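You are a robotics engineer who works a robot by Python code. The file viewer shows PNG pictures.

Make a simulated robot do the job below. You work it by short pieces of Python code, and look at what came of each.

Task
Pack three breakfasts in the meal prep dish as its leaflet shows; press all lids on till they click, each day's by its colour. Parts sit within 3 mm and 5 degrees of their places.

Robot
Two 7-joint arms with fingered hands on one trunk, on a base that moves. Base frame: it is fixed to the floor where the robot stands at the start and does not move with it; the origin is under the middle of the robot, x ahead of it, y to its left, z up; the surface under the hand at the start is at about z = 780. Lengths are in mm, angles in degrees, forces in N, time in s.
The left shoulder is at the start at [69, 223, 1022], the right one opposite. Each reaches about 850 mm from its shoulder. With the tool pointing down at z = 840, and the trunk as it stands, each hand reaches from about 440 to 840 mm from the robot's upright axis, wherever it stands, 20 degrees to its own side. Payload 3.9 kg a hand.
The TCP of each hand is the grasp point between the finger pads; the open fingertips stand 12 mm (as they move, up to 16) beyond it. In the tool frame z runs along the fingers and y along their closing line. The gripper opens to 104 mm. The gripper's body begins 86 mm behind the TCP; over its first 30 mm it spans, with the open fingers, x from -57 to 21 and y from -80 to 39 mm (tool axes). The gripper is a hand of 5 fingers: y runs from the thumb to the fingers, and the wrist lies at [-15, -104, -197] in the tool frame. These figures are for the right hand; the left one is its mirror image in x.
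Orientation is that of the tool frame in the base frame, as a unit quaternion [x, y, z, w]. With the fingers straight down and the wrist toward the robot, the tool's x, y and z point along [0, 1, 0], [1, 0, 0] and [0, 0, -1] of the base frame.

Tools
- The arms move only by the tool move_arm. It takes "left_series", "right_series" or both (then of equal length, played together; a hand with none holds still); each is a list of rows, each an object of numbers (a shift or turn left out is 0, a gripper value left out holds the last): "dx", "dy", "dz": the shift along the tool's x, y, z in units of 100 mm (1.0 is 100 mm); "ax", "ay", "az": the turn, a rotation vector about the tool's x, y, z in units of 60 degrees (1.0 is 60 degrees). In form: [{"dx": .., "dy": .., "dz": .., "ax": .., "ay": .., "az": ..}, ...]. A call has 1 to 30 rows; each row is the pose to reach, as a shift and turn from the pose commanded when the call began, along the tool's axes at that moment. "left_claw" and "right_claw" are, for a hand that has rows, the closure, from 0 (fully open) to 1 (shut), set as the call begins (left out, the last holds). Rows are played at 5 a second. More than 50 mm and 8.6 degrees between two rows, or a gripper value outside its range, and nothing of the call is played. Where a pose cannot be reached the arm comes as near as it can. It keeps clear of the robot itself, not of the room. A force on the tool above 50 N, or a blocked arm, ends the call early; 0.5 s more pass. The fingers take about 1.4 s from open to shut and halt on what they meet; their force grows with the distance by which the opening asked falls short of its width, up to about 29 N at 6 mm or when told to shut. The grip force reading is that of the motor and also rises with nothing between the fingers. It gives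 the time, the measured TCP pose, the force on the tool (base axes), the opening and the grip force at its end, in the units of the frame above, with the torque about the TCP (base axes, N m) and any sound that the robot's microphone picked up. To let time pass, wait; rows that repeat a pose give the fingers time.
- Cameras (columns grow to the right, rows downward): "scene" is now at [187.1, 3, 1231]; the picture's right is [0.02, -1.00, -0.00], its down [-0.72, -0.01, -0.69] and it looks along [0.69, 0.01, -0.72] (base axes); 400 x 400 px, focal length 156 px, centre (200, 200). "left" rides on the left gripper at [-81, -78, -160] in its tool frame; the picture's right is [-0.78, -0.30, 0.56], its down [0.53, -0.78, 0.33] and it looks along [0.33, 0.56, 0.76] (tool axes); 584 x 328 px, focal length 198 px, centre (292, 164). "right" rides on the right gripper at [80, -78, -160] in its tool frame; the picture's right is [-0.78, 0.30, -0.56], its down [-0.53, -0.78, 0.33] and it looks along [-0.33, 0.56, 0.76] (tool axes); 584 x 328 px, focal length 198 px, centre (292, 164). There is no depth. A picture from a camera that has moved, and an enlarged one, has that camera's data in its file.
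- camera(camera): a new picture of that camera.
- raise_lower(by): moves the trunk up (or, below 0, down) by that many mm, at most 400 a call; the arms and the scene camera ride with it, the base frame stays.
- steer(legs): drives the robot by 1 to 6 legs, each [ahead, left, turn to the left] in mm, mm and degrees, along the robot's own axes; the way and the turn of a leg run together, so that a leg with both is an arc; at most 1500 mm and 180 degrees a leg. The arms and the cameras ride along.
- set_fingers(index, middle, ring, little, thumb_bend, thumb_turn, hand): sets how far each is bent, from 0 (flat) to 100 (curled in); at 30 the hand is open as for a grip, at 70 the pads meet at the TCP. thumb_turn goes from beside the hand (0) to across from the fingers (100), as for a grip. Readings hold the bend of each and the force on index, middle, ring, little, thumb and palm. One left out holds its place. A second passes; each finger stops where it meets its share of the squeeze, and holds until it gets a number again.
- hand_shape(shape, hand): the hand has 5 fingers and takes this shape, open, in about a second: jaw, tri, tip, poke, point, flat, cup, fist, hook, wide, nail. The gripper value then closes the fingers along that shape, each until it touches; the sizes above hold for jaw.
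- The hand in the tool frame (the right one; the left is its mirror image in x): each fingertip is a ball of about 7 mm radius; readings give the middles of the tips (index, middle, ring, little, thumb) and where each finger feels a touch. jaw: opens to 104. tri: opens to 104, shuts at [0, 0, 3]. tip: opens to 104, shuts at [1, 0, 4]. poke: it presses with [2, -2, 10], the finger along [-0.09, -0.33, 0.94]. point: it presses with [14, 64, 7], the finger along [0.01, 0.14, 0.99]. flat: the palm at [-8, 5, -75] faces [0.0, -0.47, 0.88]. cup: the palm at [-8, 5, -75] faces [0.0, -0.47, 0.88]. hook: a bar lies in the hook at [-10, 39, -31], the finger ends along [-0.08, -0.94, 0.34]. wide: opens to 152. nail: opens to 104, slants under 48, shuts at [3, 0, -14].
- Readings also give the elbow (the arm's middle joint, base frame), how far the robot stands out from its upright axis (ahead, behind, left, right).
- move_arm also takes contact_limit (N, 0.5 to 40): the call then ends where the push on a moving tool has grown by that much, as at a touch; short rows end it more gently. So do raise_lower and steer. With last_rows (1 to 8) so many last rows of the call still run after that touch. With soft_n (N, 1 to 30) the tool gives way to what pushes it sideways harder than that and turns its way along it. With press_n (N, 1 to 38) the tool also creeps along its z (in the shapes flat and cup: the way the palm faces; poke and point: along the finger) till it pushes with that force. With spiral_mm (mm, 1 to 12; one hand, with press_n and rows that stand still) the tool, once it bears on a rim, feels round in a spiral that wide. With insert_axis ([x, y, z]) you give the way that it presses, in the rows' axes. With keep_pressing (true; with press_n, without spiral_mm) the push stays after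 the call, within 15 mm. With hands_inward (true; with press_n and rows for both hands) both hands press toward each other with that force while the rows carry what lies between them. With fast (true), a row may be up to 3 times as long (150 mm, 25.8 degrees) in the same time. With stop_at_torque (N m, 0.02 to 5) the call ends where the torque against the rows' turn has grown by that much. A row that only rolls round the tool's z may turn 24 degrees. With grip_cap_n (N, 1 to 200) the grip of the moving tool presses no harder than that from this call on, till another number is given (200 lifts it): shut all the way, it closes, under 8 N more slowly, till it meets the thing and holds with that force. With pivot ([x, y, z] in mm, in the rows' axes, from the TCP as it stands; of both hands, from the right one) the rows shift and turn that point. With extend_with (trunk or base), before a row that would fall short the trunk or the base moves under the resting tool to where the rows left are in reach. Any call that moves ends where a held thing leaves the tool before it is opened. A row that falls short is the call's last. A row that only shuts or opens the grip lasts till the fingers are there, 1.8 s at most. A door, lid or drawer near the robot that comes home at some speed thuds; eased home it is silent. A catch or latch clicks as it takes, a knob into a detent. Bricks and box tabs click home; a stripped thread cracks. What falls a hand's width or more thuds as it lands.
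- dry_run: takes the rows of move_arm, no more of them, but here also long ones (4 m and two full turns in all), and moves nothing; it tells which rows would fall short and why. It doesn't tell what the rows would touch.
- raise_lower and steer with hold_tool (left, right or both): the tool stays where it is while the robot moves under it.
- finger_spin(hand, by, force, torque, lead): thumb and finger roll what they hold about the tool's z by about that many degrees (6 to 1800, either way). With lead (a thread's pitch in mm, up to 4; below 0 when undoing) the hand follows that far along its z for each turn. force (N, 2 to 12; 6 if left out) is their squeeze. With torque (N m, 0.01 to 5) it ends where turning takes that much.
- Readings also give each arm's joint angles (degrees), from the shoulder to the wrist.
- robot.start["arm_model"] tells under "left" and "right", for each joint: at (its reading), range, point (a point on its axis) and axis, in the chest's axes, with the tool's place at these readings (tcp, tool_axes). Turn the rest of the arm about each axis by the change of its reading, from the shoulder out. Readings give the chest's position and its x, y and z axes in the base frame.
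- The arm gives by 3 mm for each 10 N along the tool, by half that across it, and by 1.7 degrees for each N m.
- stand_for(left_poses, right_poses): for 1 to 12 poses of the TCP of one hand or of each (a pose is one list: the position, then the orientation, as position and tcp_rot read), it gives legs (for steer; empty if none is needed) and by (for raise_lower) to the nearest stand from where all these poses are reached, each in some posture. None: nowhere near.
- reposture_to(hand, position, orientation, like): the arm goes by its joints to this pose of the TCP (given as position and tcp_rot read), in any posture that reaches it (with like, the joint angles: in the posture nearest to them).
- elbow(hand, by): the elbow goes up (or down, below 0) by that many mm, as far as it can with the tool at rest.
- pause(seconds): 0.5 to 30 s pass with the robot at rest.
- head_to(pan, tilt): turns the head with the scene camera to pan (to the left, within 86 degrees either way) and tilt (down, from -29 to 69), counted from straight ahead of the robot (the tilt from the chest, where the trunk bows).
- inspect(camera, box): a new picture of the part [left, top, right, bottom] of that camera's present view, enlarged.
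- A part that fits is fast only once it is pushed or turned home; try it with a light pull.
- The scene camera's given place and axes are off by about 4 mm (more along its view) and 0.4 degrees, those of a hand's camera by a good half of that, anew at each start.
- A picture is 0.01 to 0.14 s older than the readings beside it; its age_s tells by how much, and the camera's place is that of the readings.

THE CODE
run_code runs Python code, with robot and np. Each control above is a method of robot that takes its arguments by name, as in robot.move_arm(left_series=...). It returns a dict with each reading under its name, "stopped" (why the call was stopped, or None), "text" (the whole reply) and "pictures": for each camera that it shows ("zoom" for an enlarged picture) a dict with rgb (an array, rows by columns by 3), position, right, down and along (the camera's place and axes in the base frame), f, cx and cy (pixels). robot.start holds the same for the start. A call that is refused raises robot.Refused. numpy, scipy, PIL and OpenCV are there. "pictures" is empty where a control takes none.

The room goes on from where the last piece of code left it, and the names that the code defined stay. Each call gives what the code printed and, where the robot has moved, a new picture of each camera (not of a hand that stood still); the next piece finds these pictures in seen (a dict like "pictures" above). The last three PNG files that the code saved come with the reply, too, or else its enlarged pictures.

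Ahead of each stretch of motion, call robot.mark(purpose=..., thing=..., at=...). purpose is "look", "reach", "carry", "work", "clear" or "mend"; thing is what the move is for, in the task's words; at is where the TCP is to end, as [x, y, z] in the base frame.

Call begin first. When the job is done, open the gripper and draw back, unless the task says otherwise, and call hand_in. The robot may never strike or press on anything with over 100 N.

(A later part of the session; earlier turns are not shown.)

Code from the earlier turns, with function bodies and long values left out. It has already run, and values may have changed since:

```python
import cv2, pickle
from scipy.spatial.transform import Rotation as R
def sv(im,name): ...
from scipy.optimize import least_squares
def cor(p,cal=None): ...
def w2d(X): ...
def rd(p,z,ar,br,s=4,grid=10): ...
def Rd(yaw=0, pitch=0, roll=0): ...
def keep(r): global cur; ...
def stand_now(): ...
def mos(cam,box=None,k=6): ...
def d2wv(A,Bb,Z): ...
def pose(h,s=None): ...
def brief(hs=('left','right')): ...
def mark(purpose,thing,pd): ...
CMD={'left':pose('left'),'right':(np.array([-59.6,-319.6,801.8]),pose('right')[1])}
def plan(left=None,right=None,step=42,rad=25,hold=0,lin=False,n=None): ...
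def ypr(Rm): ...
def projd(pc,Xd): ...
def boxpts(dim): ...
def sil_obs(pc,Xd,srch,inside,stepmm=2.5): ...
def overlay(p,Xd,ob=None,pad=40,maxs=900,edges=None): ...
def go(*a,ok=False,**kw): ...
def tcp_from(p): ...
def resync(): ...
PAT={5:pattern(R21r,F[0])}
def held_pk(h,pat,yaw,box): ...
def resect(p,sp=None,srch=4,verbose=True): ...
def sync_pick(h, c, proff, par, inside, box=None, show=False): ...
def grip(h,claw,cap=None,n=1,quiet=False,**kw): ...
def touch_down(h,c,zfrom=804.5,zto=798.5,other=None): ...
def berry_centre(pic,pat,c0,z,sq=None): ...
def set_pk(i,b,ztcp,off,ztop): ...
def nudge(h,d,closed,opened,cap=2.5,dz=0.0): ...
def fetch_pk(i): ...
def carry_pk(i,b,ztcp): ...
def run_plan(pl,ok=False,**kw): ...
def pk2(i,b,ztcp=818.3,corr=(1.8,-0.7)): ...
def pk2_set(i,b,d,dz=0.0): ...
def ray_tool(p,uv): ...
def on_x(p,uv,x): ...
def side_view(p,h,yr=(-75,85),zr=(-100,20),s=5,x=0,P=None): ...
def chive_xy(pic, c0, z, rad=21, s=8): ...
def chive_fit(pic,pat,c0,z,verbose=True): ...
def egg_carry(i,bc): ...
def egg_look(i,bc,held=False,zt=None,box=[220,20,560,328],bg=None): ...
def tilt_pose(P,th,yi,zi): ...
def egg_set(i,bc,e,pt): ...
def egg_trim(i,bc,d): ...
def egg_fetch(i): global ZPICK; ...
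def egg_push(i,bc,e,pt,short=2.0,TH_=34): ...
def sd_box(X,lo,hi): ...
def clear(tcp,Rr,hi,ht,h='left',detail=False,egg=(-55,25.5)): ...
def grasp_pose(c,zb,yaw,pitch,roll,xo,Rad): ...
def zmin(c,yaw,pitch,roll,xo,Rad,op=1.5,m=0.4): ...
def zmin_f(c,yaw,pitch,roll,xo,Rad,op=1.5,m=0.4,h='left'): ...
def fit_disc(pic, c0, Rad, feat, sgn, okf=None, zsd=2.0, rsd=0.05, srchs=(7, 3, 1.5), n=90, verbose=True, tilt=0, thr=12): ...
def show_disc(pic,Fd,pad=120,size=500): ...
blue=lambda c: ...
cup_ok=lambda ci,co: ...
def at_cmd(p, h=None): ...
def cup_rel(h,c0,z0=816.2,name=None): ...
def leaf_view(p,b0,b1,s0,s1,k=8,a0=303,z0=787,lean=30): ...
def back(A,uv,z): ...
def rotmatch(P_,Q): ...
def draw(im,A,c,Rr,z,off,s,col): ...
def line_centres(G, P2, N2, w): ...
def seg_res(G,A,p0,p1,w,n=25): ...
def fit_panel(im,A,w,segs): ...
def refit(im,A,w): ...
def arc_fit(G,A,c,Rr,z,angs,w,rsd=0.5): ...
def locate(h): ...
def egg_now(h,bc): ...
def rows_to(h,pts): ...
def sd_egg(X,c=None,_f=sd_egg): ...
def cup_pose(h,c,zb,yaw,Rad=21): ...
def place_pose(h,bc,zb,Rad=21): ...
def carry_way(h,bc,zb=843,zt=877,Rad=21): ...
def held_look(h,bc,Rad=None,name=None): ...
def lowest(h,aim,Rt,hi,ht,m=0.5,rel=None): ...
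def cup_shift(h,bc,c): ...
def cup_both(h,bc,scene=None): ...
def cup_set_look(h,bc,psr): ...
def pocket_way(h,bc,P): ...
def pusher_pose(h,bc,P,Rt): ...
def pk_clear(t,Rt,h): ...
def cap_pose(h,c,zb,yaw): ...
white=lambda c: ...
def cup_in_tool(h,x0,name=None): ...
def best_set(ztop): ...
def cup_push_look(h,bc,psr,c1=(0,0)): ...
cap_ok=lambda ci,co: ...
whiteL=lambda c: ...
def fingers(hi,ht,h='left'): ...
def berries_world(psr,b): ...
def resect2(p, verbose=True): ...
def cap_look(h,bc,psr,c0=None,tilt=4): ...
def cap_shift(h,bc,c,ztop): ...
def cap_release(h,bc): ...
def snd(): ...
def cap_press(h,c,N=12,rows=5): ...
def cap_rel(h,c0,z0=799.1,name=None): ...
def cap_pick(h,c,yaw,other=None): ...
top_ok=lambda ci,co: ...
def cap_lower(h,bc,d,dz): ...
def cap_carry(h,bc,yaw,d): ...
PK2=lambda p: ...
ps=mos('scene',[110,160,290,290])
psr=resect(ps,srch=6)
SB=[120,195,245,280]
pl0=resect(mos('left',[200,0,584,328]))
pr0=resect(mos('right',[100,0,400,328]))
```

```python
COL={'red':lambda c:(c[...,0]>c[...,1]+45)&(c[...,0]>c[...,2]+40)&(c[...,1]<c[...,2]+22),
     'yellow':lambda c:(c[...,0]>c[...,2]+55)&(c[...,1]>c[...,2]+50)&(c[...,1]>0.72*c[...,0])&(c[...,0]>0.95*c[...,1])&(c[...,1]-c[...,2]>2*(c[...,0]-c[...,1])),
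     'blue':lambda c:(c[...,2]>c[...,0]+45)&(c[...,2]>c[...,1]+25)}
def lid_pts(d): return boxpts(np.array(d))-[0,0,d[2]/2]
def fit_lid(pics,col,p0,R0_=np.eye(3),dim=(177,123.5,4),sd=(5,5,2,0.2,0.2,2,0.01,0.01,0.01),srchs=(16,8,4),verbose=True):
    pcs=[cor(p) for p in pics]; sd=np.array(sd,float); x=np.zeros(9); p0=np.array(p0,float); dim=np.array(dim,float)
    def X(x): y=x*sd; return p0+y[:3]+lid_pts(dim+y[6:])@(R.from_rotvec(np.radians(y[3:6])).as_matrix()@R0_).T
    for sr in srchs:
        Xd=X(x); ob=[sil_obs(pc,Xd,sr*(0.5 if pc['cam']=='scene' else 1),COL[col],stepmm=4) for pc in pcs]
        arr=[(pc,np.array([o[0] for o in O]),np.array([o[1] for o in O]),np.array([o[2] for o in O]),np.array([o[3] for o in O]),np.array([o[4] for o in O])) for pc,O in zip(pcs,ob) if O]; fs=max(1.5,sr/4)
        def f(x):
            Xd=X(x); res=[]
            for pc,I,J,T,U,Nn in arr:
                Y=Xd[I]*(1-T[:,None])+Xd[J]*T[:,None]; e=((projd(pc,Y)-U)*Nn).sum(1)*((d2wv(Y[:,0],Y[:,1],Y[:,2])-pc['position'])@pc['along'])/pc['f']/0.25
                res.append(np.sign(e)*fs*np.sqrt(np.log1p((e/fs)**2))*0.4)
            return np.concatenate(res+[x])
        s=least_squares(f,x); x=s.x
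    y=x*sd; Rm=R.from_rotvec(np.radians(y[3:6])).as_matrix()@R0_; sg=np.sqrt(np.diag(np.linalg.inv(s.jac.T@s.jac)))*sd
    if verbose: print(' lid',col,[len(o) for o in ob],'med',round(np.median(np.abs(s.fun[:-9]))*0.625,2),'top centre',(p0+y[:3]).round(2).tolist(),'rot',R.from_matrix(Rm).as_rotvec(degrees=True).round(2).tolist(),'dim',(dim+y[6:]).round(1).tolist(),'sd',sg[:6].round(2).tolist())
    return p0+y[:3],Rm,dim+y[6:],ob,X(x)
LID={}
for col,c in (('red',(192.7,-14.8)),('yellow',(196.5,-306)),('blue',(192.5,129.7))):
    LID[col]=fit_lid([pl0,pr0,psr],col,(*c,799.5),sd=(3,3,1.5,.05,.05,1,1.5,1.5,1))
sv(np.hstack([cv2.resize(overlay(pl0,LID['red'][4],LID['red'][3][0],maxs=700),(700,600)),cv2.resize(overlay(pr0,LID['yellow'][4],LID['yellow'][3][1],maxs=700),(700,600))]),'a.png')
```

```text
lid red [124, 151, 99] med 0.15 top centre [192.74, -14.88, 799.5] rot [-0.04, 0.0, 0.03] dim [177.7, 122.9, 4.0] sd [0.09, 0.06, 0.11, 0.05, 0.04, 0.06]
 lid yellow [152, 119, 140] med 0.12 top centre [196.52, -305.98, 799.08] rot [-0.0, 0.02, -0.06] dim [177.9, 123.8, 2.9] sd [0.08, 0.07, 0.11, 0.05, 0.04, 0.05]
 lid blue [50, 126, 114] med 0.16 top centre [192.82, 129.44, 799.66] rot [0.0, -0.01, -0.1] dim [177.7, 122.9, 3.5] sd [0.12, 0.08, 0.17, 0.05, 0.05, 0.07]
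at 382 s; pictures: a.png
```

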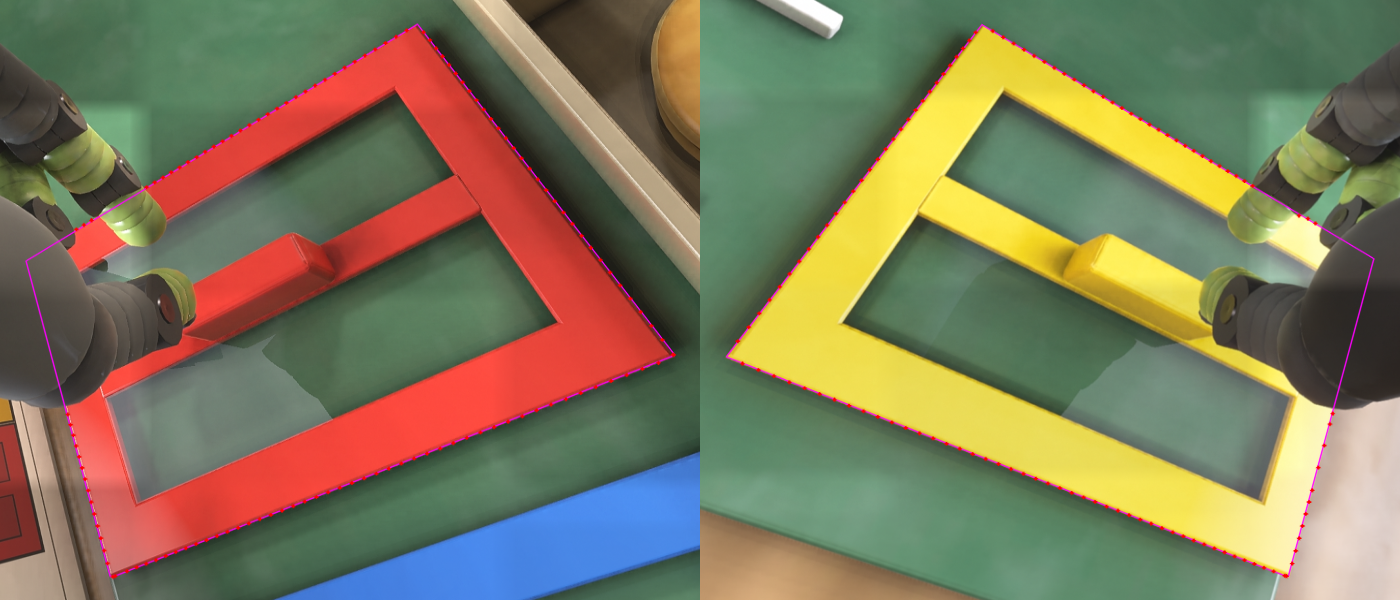

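```python
DIM=(177.8,123.2,3.7); ZG=816.0
for h,pp in (('left',pl0),('right',pr0)): CMD[h]=((tcp_from(pp)[0]+pose(h)[0])/2,CMD[h][1])
tl=np.r_[LID['red'][0][:2]+[0,-1.0],ZG]; tr=np.r_[LID['yellow'][0][:2],ZG]
mark('reach','red lid',tl)
go(left=[(tl,Rd(-90))],right=[(tr,Rd(90))],step=16,left_claw=0.68,right_claw=0.68,quiet=True)
LB_={'left':[200,60,584,328],'right':[0,60,384,328]}; LREL={}
def lid_in_tool(h,col,p0,Rl=np.eye(3),tilt=0.05):
    q=at_cmd(mos(h,LB_[h])); F=fit_lid([q],col,p0,Rl,DIM,sd=(4,4,3,tilt,tilt,1.5,.01,.01,.01)); Rt=CMD[h][1]
    LREL[h]=(Rt.T@(F[0]-CMD[h][0]),Rt.T@F[1]); print(h,'lid in tool',LREL[h][0].round(1),cur[h+'_finger_gap'],cur[h+'_finger forces']); sv(overlay(q,F[4],F[3][0],maxs=600),h+'.png'); return F
lid_in_tool('left','red',LID['red'][0],tilt=0.4); lid_in_tool('right','yellow',LID['yellow'][0],tilt=0.4);
```

```text
lid red [116] med 0.02 top centre [192.53, -14.82, 798.43] rot [0.04, 0.02, 0.02] dim [177.8, 123.2, 3.7] sd [0.11, 0.09, 0.24, 0.26, 0.23, 0.09]
left lid in tool [-0.2 -1.1 17.6] 32.2 [0.1, 0.0, 0.0, 0.0, 0.0, 0.0]
 lid yellow [103] med 0.02 top centre [195.34, -306.91, 800.15] rot [-0.01, 0.01, -0.03] dim [177.8, 123.2, 3.7] sd [0.11, 0.11, 0.58, 0.39, 0.3, 0.09]
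right lid in tool [ 1.2 -0.9 15.8] 32.2 [0.0, 0.0, 0.0, 0.0, 0.1, 0.1]
at 385 s; pictures: scene, right, left, left.png, right.png
```

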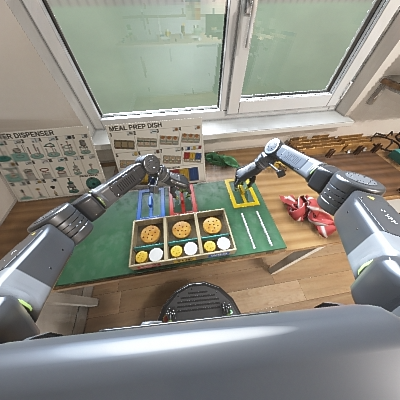

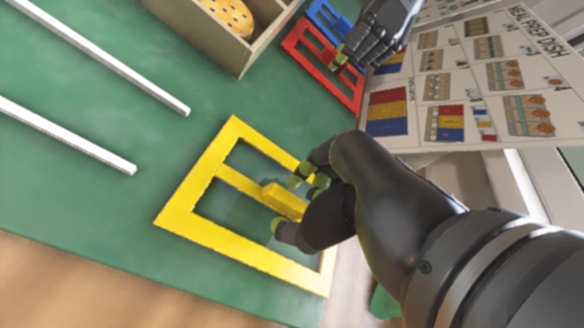

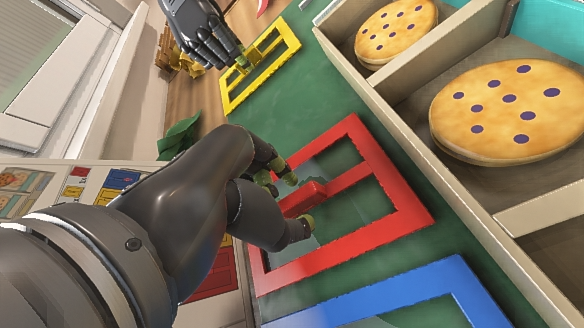

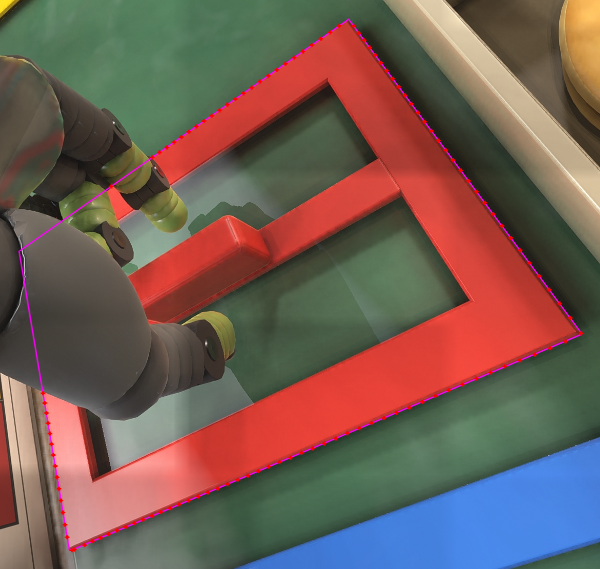

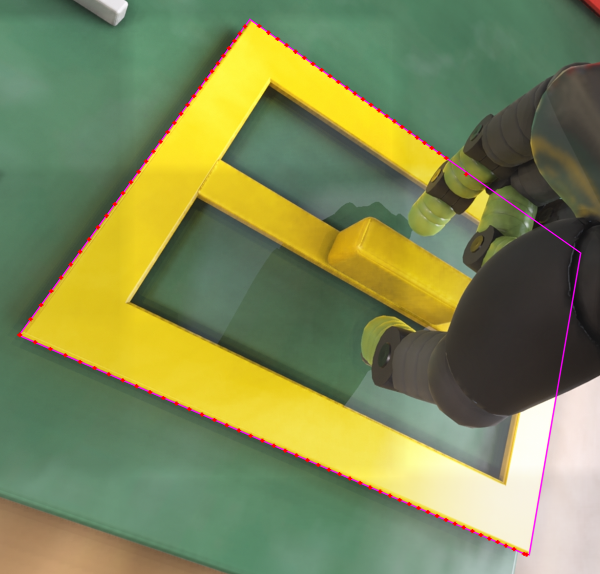

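```python
run_plan({h+'_series':[dict(dx=0.0)]*2 for h in('left','right')},left_claw=1.0,right_claw=1.0,grip_cap_n=14)
for h in('left','right'): print(h,cur[h+'_finger_gap'],cur[h+'_finger forces'],cur[h+'_fingertips'][0],cur[h+'_fingertips'][4],cur[h+'_ft_force'])
F=lid_in_tool('left','red',LID['red'][0],tilt=1.0)
def lid_pose(h,bc,ztop):
    # hand pose that puts the held lid level over its bay
    p,Rl=LREL[h]; Rt=Rl.T; return np.array([0,bc,ztop])-Rt@p,Rt
def lid_look(h,col,bc,scene=True):
    pr=resect(mos(h,[200,0,584,328] if h=='left' else [0,0,384,328])); pt,Rt=tcp_from(pr); print(h,'tcp',pt,ypr(Rt),'cmd',CMD[h][0],'read',pose(h)[0],cur[h+'_ft_force'],cur[h+'_finger forces'])
    p0=pt+Rt@LREL[h][0]; R0=Rt@LREL[h][1]; pics=[pr]
    F=fit_lid([pr],col,p0,R0,DIM,sd=(2,2,2,1.5,1.5,1.5,.01,.01,.01)); LREL[h]=(Rt.T@(F[0]-pt),Rt.T@F[1]); ims=[overlay(pr,F[4],F[3][0],maxs=800,pad=150)]
    psr=resect(mos('scene',SB)); F2=fit_lid([pr,psr],col,F[0],F[1],DIM,sd=(2,2,2,1.5,1.5,1.5,.01,.01,.01),srchs=(8,4)); ims.append(overlay(psr,F2[4],F2[3][1],maxs=700,pad=60))
    sv(ims[0],'a.png'); sv(ims[1],'b.png'); CMD[h]=(pt,CMD[h][1]); print('  off',(F2[0]-[0,bc,840]).round(2).tolist(),'in tool',LREL[h][0].round(1)); return F2
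t,Rt=lid_pose('left',126,855); p_=CMD['left'][0]; print(t,ypr(Rt))
assert cur['left_finger forces'][0]>6
mark('carry','red lid',t-[0,0,15])
go(left=[((p_[0]+2,p_[1],884),None),((t[0],t[1],884),Rt),(t,None)],rad=12,step=34,hold=1,quiet=True)
F=lid_look('left','red',126)
```

```text
left 9.5 [12.6, 0.0, 0.1, 0.0, 12.4, 0.0] [-1.1, 11.8, 3.8] [0.6, -12.1, 3.2] [-0.3, 0.5, -0.3]
right 8.6 [11.5, 0.1, 0.1, 0.1, 11.9, 0.1] [11.1, 6.0, 3.2] [-3.9, -13.7, 2.5] [0.0, -0.4, 0.4]
 lid red [118] med 0.02 top centre [192.47, -16.17, 798.7] rot [0.14, 0.03, -0.65] dim [177.8, 123.2, 3.7] sd [0.11, 0.09, 0.31, 0.38, 0.33, 0.09]
left lid in tool [-0.3  0.3 17.3] 9.5 [12.6, 0.0, 0.1, 0.0, 12.4, 0.0]
[  0.3 126.3 872.3] [-89.3   0.1   0. ]
resect left 26 corr [-1.4  1.3 -0.6]
left tcp [  0.3 126.2 871.4] [-89.6   0.4   0.3] cmd [  0.3 126.3 872.3] read [  1.8 126.1 871.6] [-1.2, -0.9, -1.8] [13.1, 0.0, 0.1, 0.1, 13.2, 0.1]
 lid red [110] med 0.05 top centre [0.32, 125.67, 853.71] rot [-0.01, -0.48, -0.09] dim [177.8, 123.2, 3.7] sd [0.11, 0.11, 0.44, 0.53, 0.4, 0.09]
resect scene 34 corr [-0.   0.1  0.1]
 lid red [110, 118] med 0.13 top centre [0.4, 125.49, 853.75] rot [0.4, -0.24, -0.12] dim [177.8, 123.2, 3.7] sd [0.09, 0.07, 0.14, 0.18, 0.12, 0.07]
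  off [0.4, -0.51, 13.75] in tool [-0.1  0.4 17.7]
at 390 s; pictures: scene, right, left, left.png, a.png, b.png
```

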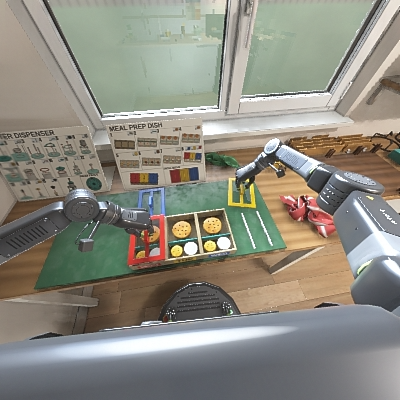

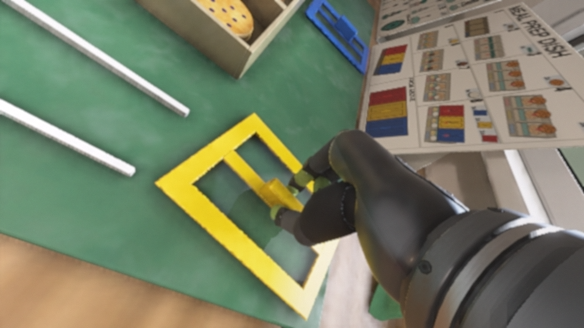

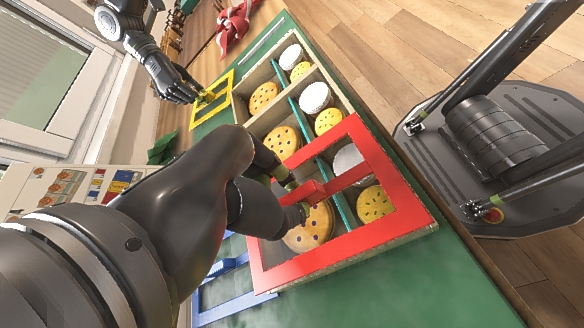

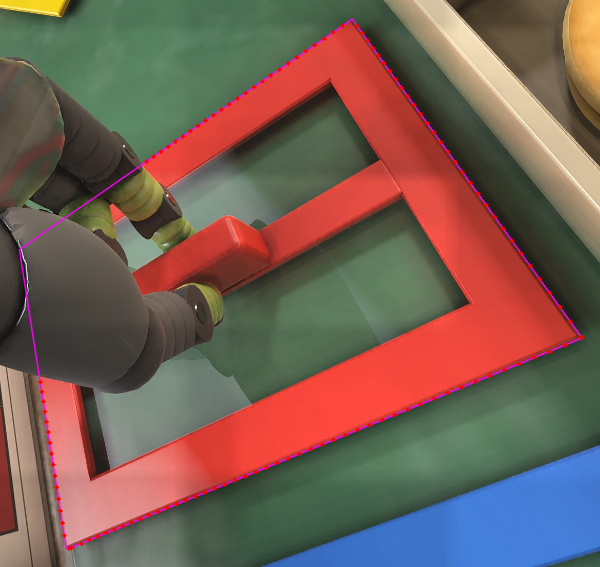

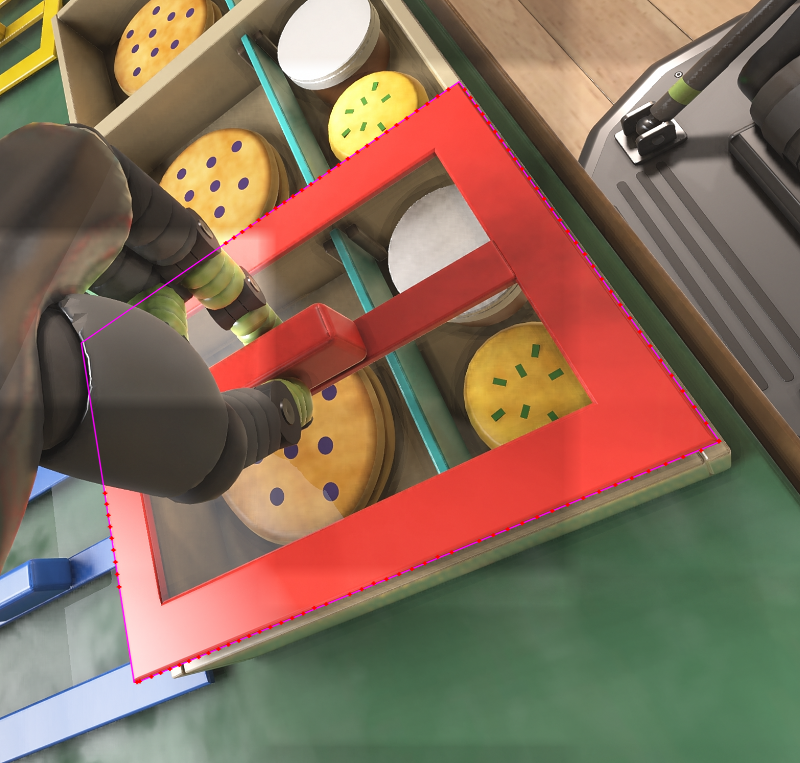

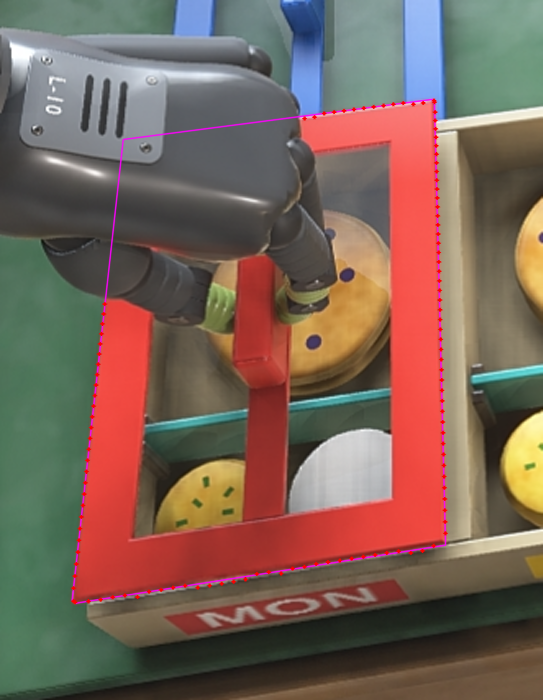

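```python
def lid_lower(h,bc,F,zend=840.5,lim=3):
    P_,Rt=CMD[h]; d=np.array([0,bc,F[0][2]])-F[0]; dR=F[1].T; rv=R.from_matrix(dR).as_rotvec(degrees=True); rv[:2]*=0.6
    dR=R.from_rotvec(rv,degrees=True).as_matrix(); R2=dR@Rt; P2=F[0]+d+dR@(P_-F[0]); H=F[0][2]-zend; n=max(2,int(np.ceil(H/1.8)))
    r0=rows_to(h,[P2-[0,0,H*k/n] for k in range(1,n+1)]); a=np.degrees((R.from_matrix(Rt).inv()*R.from_matrix(R2)).as_rotvec())/60
    for r in r0: r.update(ax=float(a[0]),ay=float(a[1]),az=float(a[2]))
    run_plan({h+'_series':r0},ok=True,contact_limit=lim); print(cur['stopped'],snd()); CMD[h]=(CMD[h][0],R2)
lid_lower('left',126,F)
F=lid_look('left','red',126); print(cur['left_fingertips'])
```

```text
None []
resect left 23 corr [-1.1 -1.5  1.2]
left tcp [  0.1 125.7 859.2] [-89.5   0.3   0.7] cmd [ -0.  126.8 858.1] read [  1.6 126.3 858. ] [-1.1, 0.8, -0.5] [12.9, 0.0, 0.0, 0.0, 13.4, 0.0]
 lid red [111] med 0.03 top centre [-0.24, 125.31, 841.63] rot [-0.02, -0.45, 0.25] dim [177.8, 123.2, 3.7] sd [0.11, 0.11, 0.39, 0.48, 0.38, 0.09]
resect scene 34 corr [-0.   0.1  0. ]
 lid red [111, 117] med 0.07 top centre [-0.1, 125.46, 842.29] rot [0.61, 0.18, 0.18] dim [177.8, 123.2, 3.7] sd [0.08, 0.06, 0.15, 0.18, 0.11, 0.06]
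  off [-0.1, -0.54, 2.29] in tool [-0.5  0.3 17.6]
[[-1.1, 11.8, 3.8], [8.0, -2.4, -58.4], [24.9, -3.9, -65.3], [37.1, -5.2, -69.9], [0.2, -10.6, 2.5]]
at 392 s; pictures: scene, left, a.png, b.png
```

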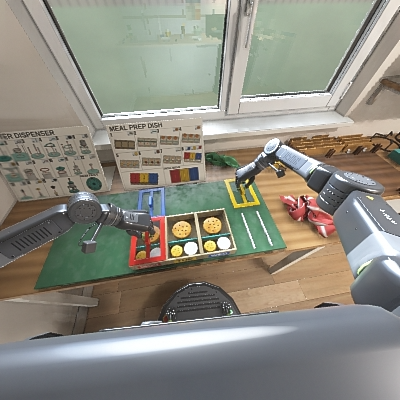

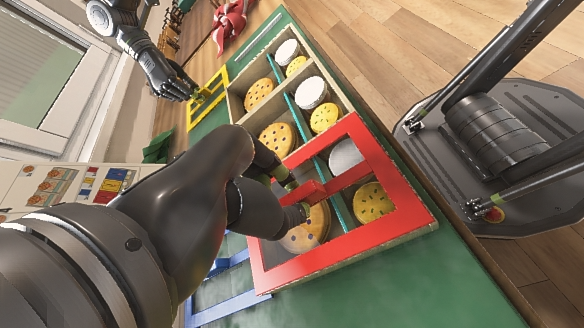

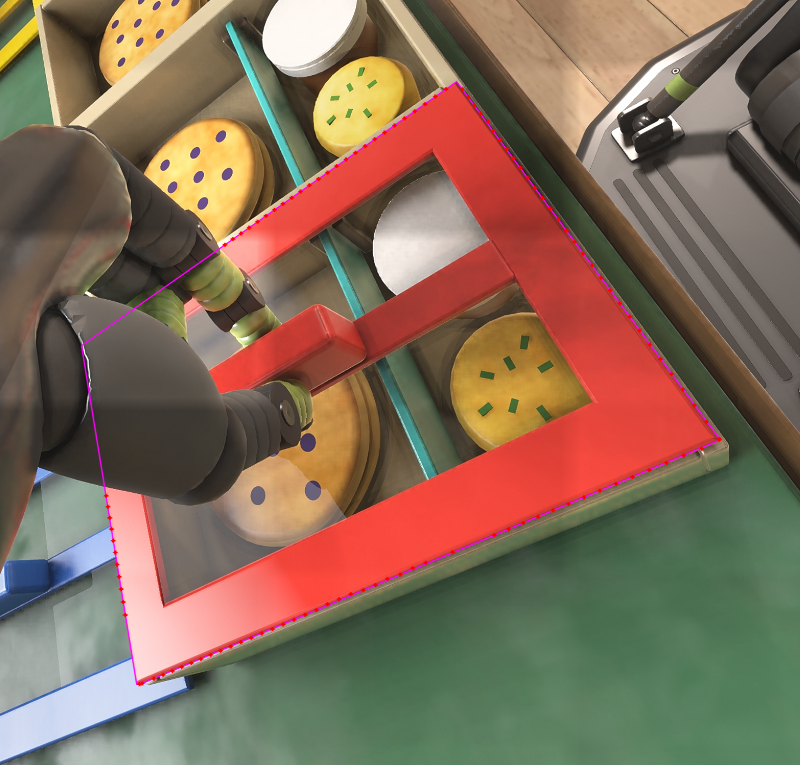

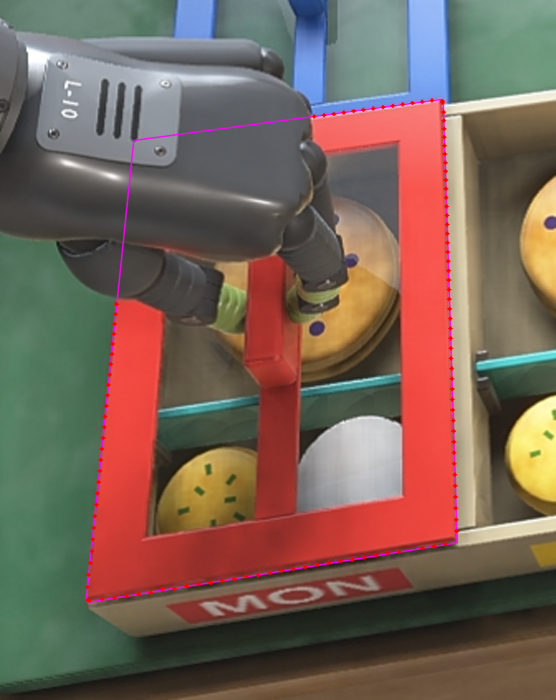

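```python
def lid_press(h,N,rows=5):
    Rt=CMD[h][1]; keep(robot.move_arm(**{h+'_series':[dict(dx=0.0)]*rows},press_n=N)); CMD[h]=(pose(h)[0]-[0,0,0.3*N],Rt)
    print(cur['stopped'],snd(),pose(h)[0],cur[h+'_ft_force'],cur[h+'_mean force'],cur[h+'_finger forces'],cur[h+'_fingertips'][0],cur[h+'_fingertips'][4])
mark('work','red lid',(0,126,857))
lid_press('left',14)
c_=CMD['left']; F=lid_look('left','red',126); CMD['left']=(CMD['left'][0]-[0,0,0.3*cur['left_ft_force'][2]],c_[1])
```

```text
None [] [  1.7 125.2 858.2] [-0.1, 4.2, 13.3] [-0.99, 2.4, 10.63] [14.5, 0.0, 0.1, 0.0, 16.8, 0.0] [-1.1, 10.8, 4.5] [-0.6, -12.6, 2.3]
resect left 27 corr [-1.6 -0.5  1.1]
left tcp [  0.3 126.  858.4] [-89.5   0.5   0.4] cmd [  1.7 125.2 854. ] read [  1.7 125.2 858.2] [-0.1, 4.2, 13.3] [14.5, 0.0, 0.1, 0.0, 16.8, 0.0]
 lid red [107] med 0.03 top centre [-0.15, 125.83, 841.95] rot [-0.13, -0.34, 0.28] dim [177.8, 123.2, 3.7] sd [0.12, 0.11, 0.51, 0.58, 0.4, 0.1]
resect scene 34 corr [-0.   0.1  0.1]
 lid red [107, 115] med 0.12 top centre [-0.02, 125.55, 841.73] rot [0.22, 0.09, 0.19] dim [177.8, 123.2, 3.7] sd [0.08, 0.07, 0.17, 0.2, 0.13, 0.07]
  off [-0.02, -0.45, 1.73] in tool [-0.6  0.  16.4]
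at 394 s; pictures: scene, a.png, b.png
```

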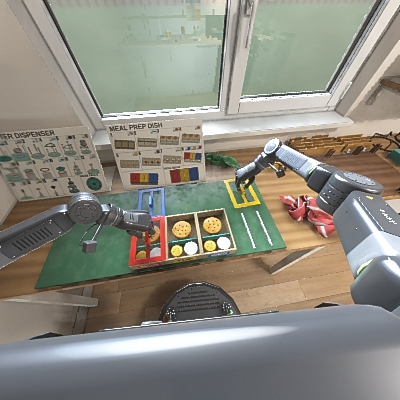

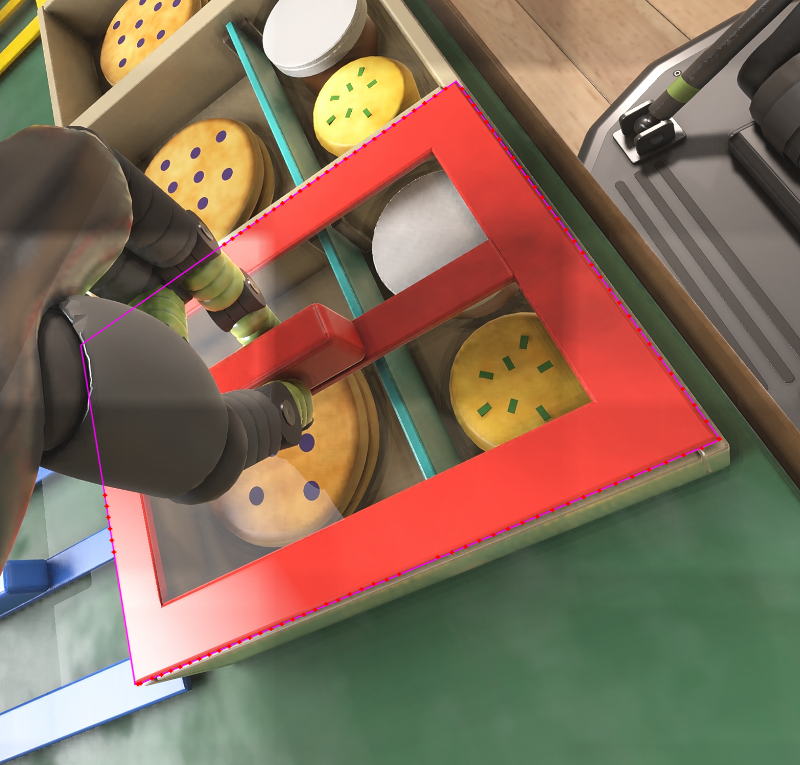

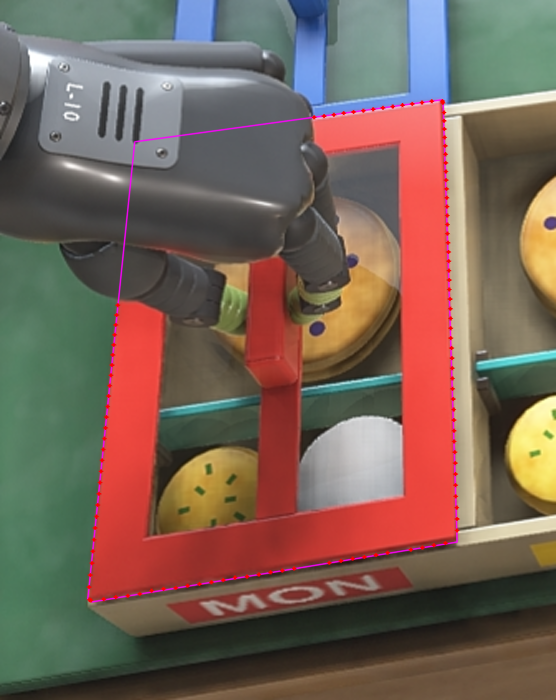

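```python
def lid_press(h,N,rows=5,d=(0,0,0)):
    Rt=CMD[h][1]; keep(robot.move_arm(**{h+'_series':rows_to(h,[CMD[h][0]+d]*rows)},press_n=N)); CMD[h]=(pose(h)[0]-[0,0,0.3*cur[h+'_ft_force'][2]],Rt)
    print(cur['stopped'],snd(),pose(h)[0],cur[h+'_ft_force'],cur[h+'_mean force'],cur[h+'_finger forces'],cur[h+'_fingertips'][0],cur[h+'_fingertips'][4])
lid_press('left',22,d=(0,0.9,0))
c_=CMD['left']; F=lid_look('left','red',126); CMD['left']=(CMD['left'][0]-[0,0,0.3*cur['left_ft_force'][2]],c_[1])
```

```text
None ['heard: snap'] [  2.  125.  854.5] [-0.7, 3.5, 19.6] [-1.82, 3.64, 18.16] [15.7, 0.0, 0.0, 0.0, 18.2, 0.0] [-0.6, 10.2, 2.4] [-0.6, -12.6, 2.3]
resect left 27 corr [-1.2  1.   1.3]
left tcp [  0.2 126.2 856. ] [-89.4   0.7   0.5] cmd [  2.  125.  848.6] read [  2.  125.  854.5] [-0.7, 3.5, 19.6] [15.7, 0.0, 0.0, 0.0, 18.2, 0.0]
 lid red [111] med 0.03 top centre [-0.45, 126.08, 840.61] rot [-0.23, -0.24, 0.23] dim [177.8, 123.2, 3.7] sd [0.11, 0.11, 0.46, 0.54, 0.39, 0.09]
resect scene 34 corr [-0.4  0.6  0.2]
 lid red [111, 115] med 0.13 top centre [-0.38, 125.92, 840.72] rot [0.26, 0.06, 0.15] dim [177.8, 123.2, 3.7] sd [0.1, 0.07, 0.15, 0.19, 0.13, 0.07]
  off [-0.38, -0.08, 0.72] in tool [-0.8 -0.  15.4]
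at 395 s; pictures: scene, a.png, b.png
```

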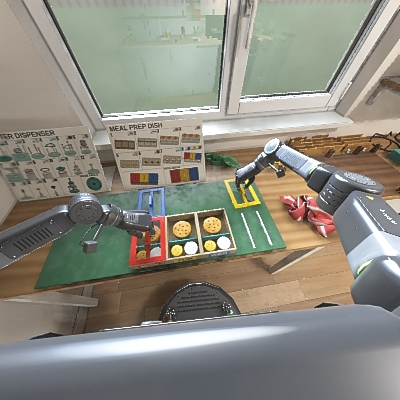

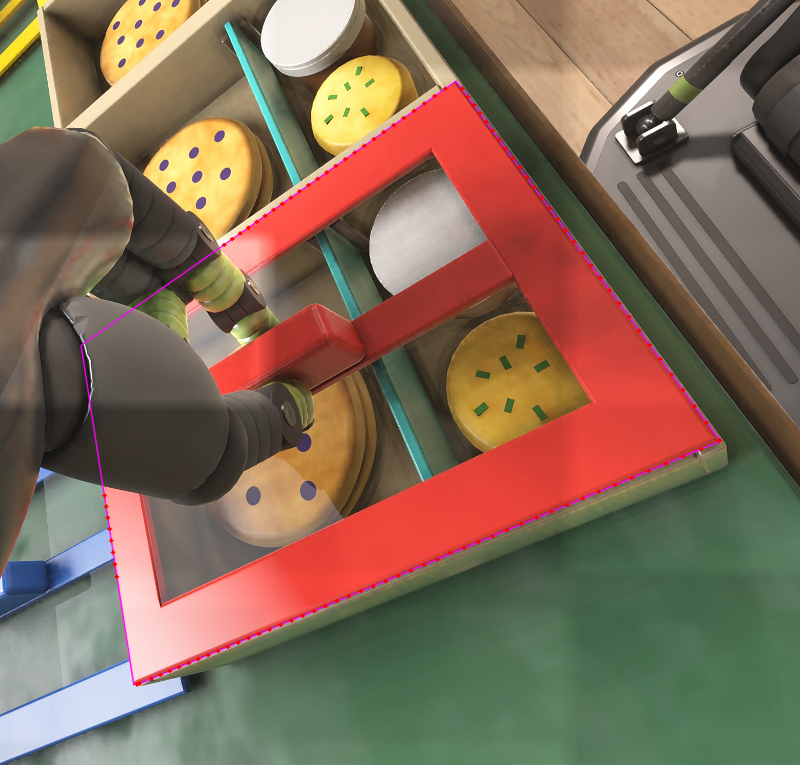

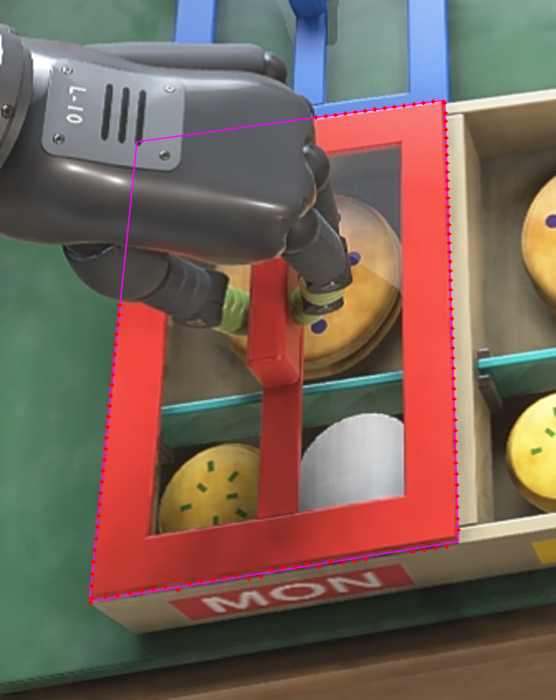

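```python
P_=CMD['left'][0]
run_plan({'left_series':rows_to('left',[P_+[0,0.5,4],P_+[0,0.7,7.8],P_+[0,0.7,7.8],P_+[0,0.7,7.8]]),'right_series':[dict(dx=0.0)]*4},ok=True,right_claw=0.62); print(cur['stopped'],snd(),cur['left_mean force'],cur['left_ft_force'],pose('left')[0])
c_=CMD['left']; F=lid_look('left','red',126)
pr0=resect(mos('right',[100,0,400,328])); sv(rd(pr0,799.5,(60,320),(-420,-200),s=3.5,grid=20),'c.png'); print(cur['right_fingertips'])
```

```text
None [] [-0.66, -1.31, 5.74] [0.4, -1.8, 4.9] [  1.6 126.  857. ]
resect left 27 corr [-1.8  1.   0.4]
left tcp [ -0.2 127.  857.2] [-89.4   0.6   0.3] cmd [  0.2 126.9 857.9] read [  1.6 126.  857. ] [0.4, -1.8, 4.9] [15.0, 0.1, 0.0, 0.1, 13.4, 0.0]
 lid red [113] med 0.04 top centre [-0.43, 126.14, 840.89] rot [-0.03, -0.12, 0.2] dim [177.8, 123.2, 3.7] sd [0.11, 0.1, 0.41, 0.5, 0.39, 0.09]
resect scene 34 corr [-0.6  0.7  0.1]
 lid red [113, 116] med 0.11 top centre [-0.47, 125.95, 840.73] rot [0.16, -0.1, 0.14] dim [177.8, 123.2, 3.7] sd [0.1, 0.07, 0.15, 0.18, 0.13, 0.07]
  off [-0.47, -0.05, 0.73] in tool [-0.3  0.7 16.3]
resect right 9 corr [0.6 0.7 0.9]
[[-0.8, 27.2, 4.3], [-9.5, -3.8, -47.2], [-25.3, -7.8, -54.3], [-36.2, -8.8, -63.1], [0.3, -27.4, 2.7]]
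at 397 s; pictures: scene, right, a.png, b.png, c.png
```

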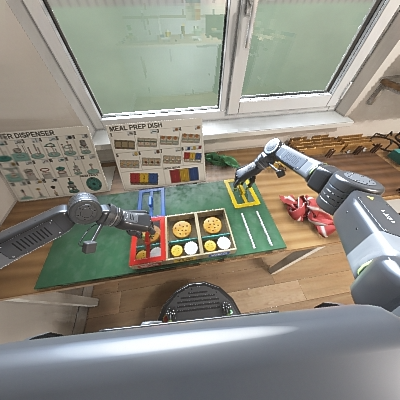

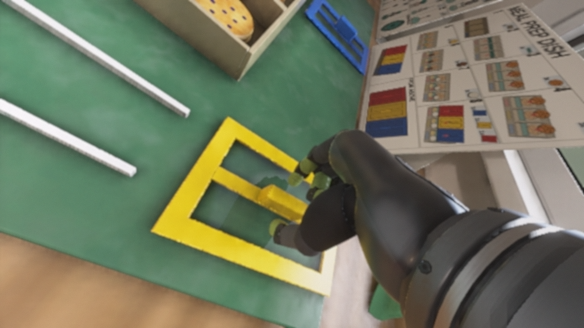

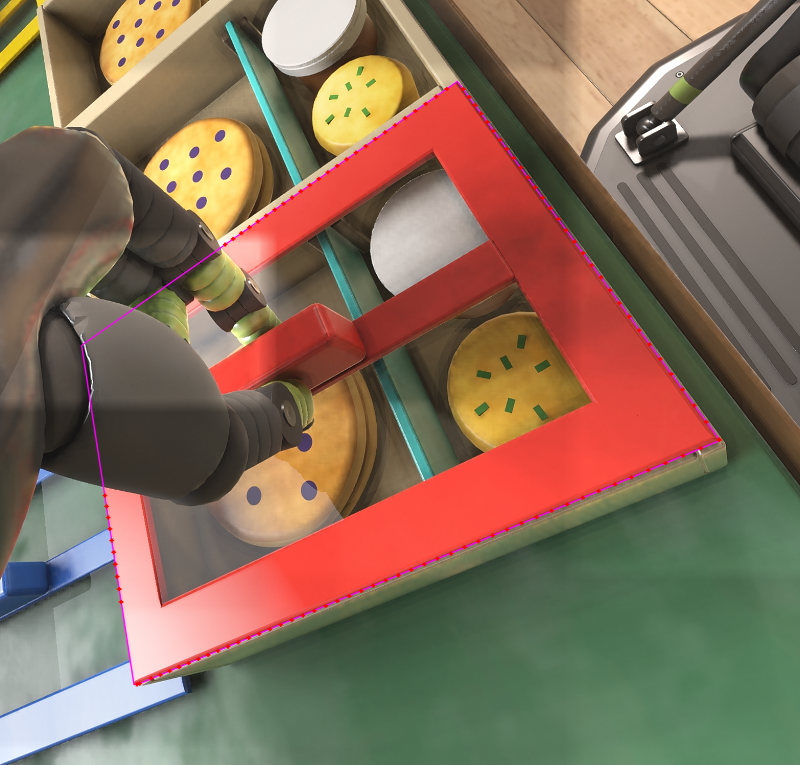

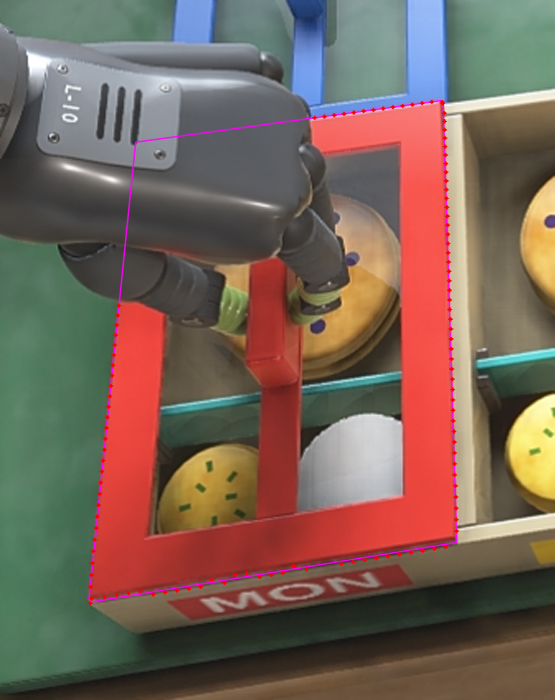

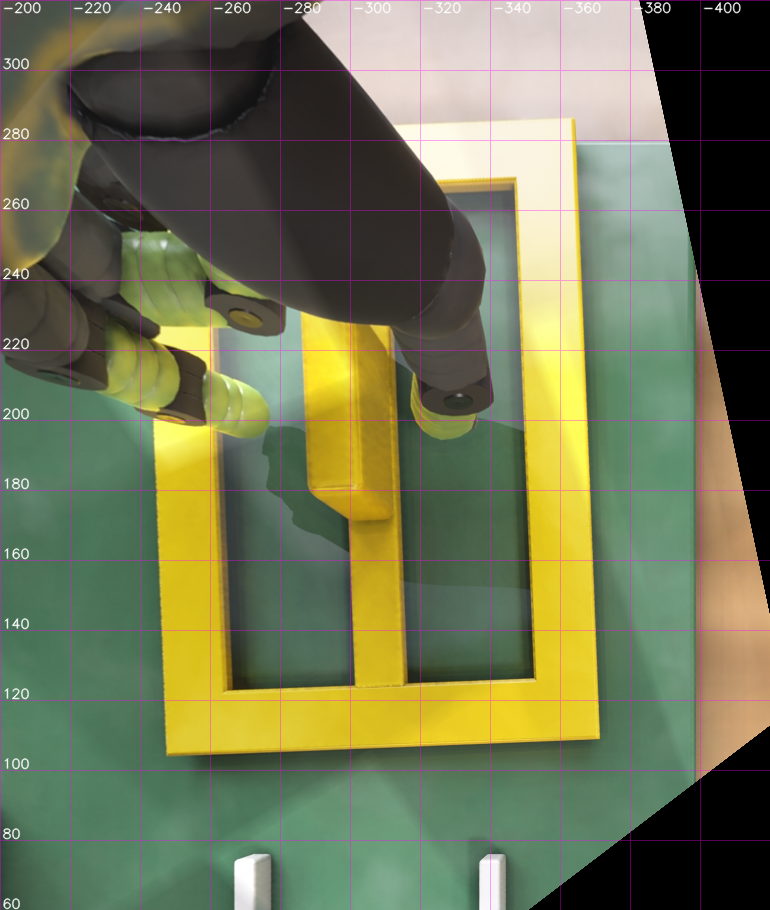

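```python
CMD['left']=(np.array([0.0,126.6,855.0]),c_[1]); P_=CMD['left'][0]
Fy=lid_in_tool('right','yellow',np.array([196,-306,799.5]),R.from_euler('z',2.2,degrees=True).as_matrix(),tilt=0.3)
yw=R.from_matrix(Fy[1]).as_rotvec(degrees=True)[2]; Rr=Rd(90+yw); tr=np.r_[Fy[0][:2],CMD['right'][0][2]]
pl=plan(None,[(tr,Rr)],n=1,hold=3); pl['left_series']=rows_to('left',[P_+[0,0,2.5]]+[P_+[0,0,4.6]]*3)
mark('mend','yellow lid',tr)
run_plan(pl,ok=True,right_claw=0.97,grip_cap_n=7); print(cur['stopped'],snd(),'left force',cur['left_mean force'],pose('left')[0])
print(cur['right_finger_gap'],cur['right_finger forces'],cur['right_fingertips'][0],cur['right_fingertips'][4])
c_=CMD['left']; F=lid_look('left','red',126); Fy=lid_in_tool('right','yellow',Fy[0],Fy[1],tilt=0.3)
```

```text
lid yellow [103] med 0.01 top centre [194.93, -308.55, 799.72] rot [-0.0, 0.02, 2.23] dim [177.8, 123.2, 3.7] sd [0.1, 0.09, 0.47, 0.3, 0.25, 0.08]
right lid in tool [ 1.6 -2.6 16.3] 39.3 [0.0, 0.0, 0.0, 0.1, 0.0, 0.0]
None [] left force [-1.01, -2.68, -2.39] [  1.8 127.2 857.8]
11.7 [0.8, 0.0, 0.1, 0.1, 1.1, 0.0] [0.2, 12.1, 3.5] [0.2, -15.5, 3.8]
resect left 27 corr [-2.3  1.2  0.8]
left tcp [ -0.  127.6 858.3] [-89.5   0.5   0.2] cmd [  0.  126.6 859.6] read [  1.8 127.2 857.8] [0.2, -2.2, -3.2] [7.8, 0.0, 0.1, 0.0, 5.2, 0.0]
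 lid red [114] med 0.04 top centre [-0.41, 126.0, 840.85] rot [0.03, -0.16, 0.19] dim [177.8, 123.2, 3.7] sd [0.11, 0.11, 0.39, 0.48, 0.38, 0.09]
resect scene 34 corr [-0.6  0.7  0.1]
 lid red [114, 115] med 0.1 top centre [-0.36, 125.86, 840.82] rot [0.31, 0.02, 0.13] dim [177.8, 123.2, 3.7] sd [0.1, 0.06, 0.14, 0.18, 0.13, 0.07]
  off [-0.36, -0.14, 0.82] in tool [-0.4  1.4 17.4]
 lid yellow [104] med 0.02 top centre [194.51, -310.63, 799.78] rot [-0.01, -0.04, 2.43] dim [177.8, 123.2, 3.7] sd [0.11, 0.1, 0.47, 0.3, 0.24, 0.08]
right lid in tool [ 0.5 -2.1 16.2] 11.7 [0.8, 0.0, 0.1, 0.1, 1.1, 0.0]
at 398 s; pictures: scene, right, a.png, b.png, right.png
```

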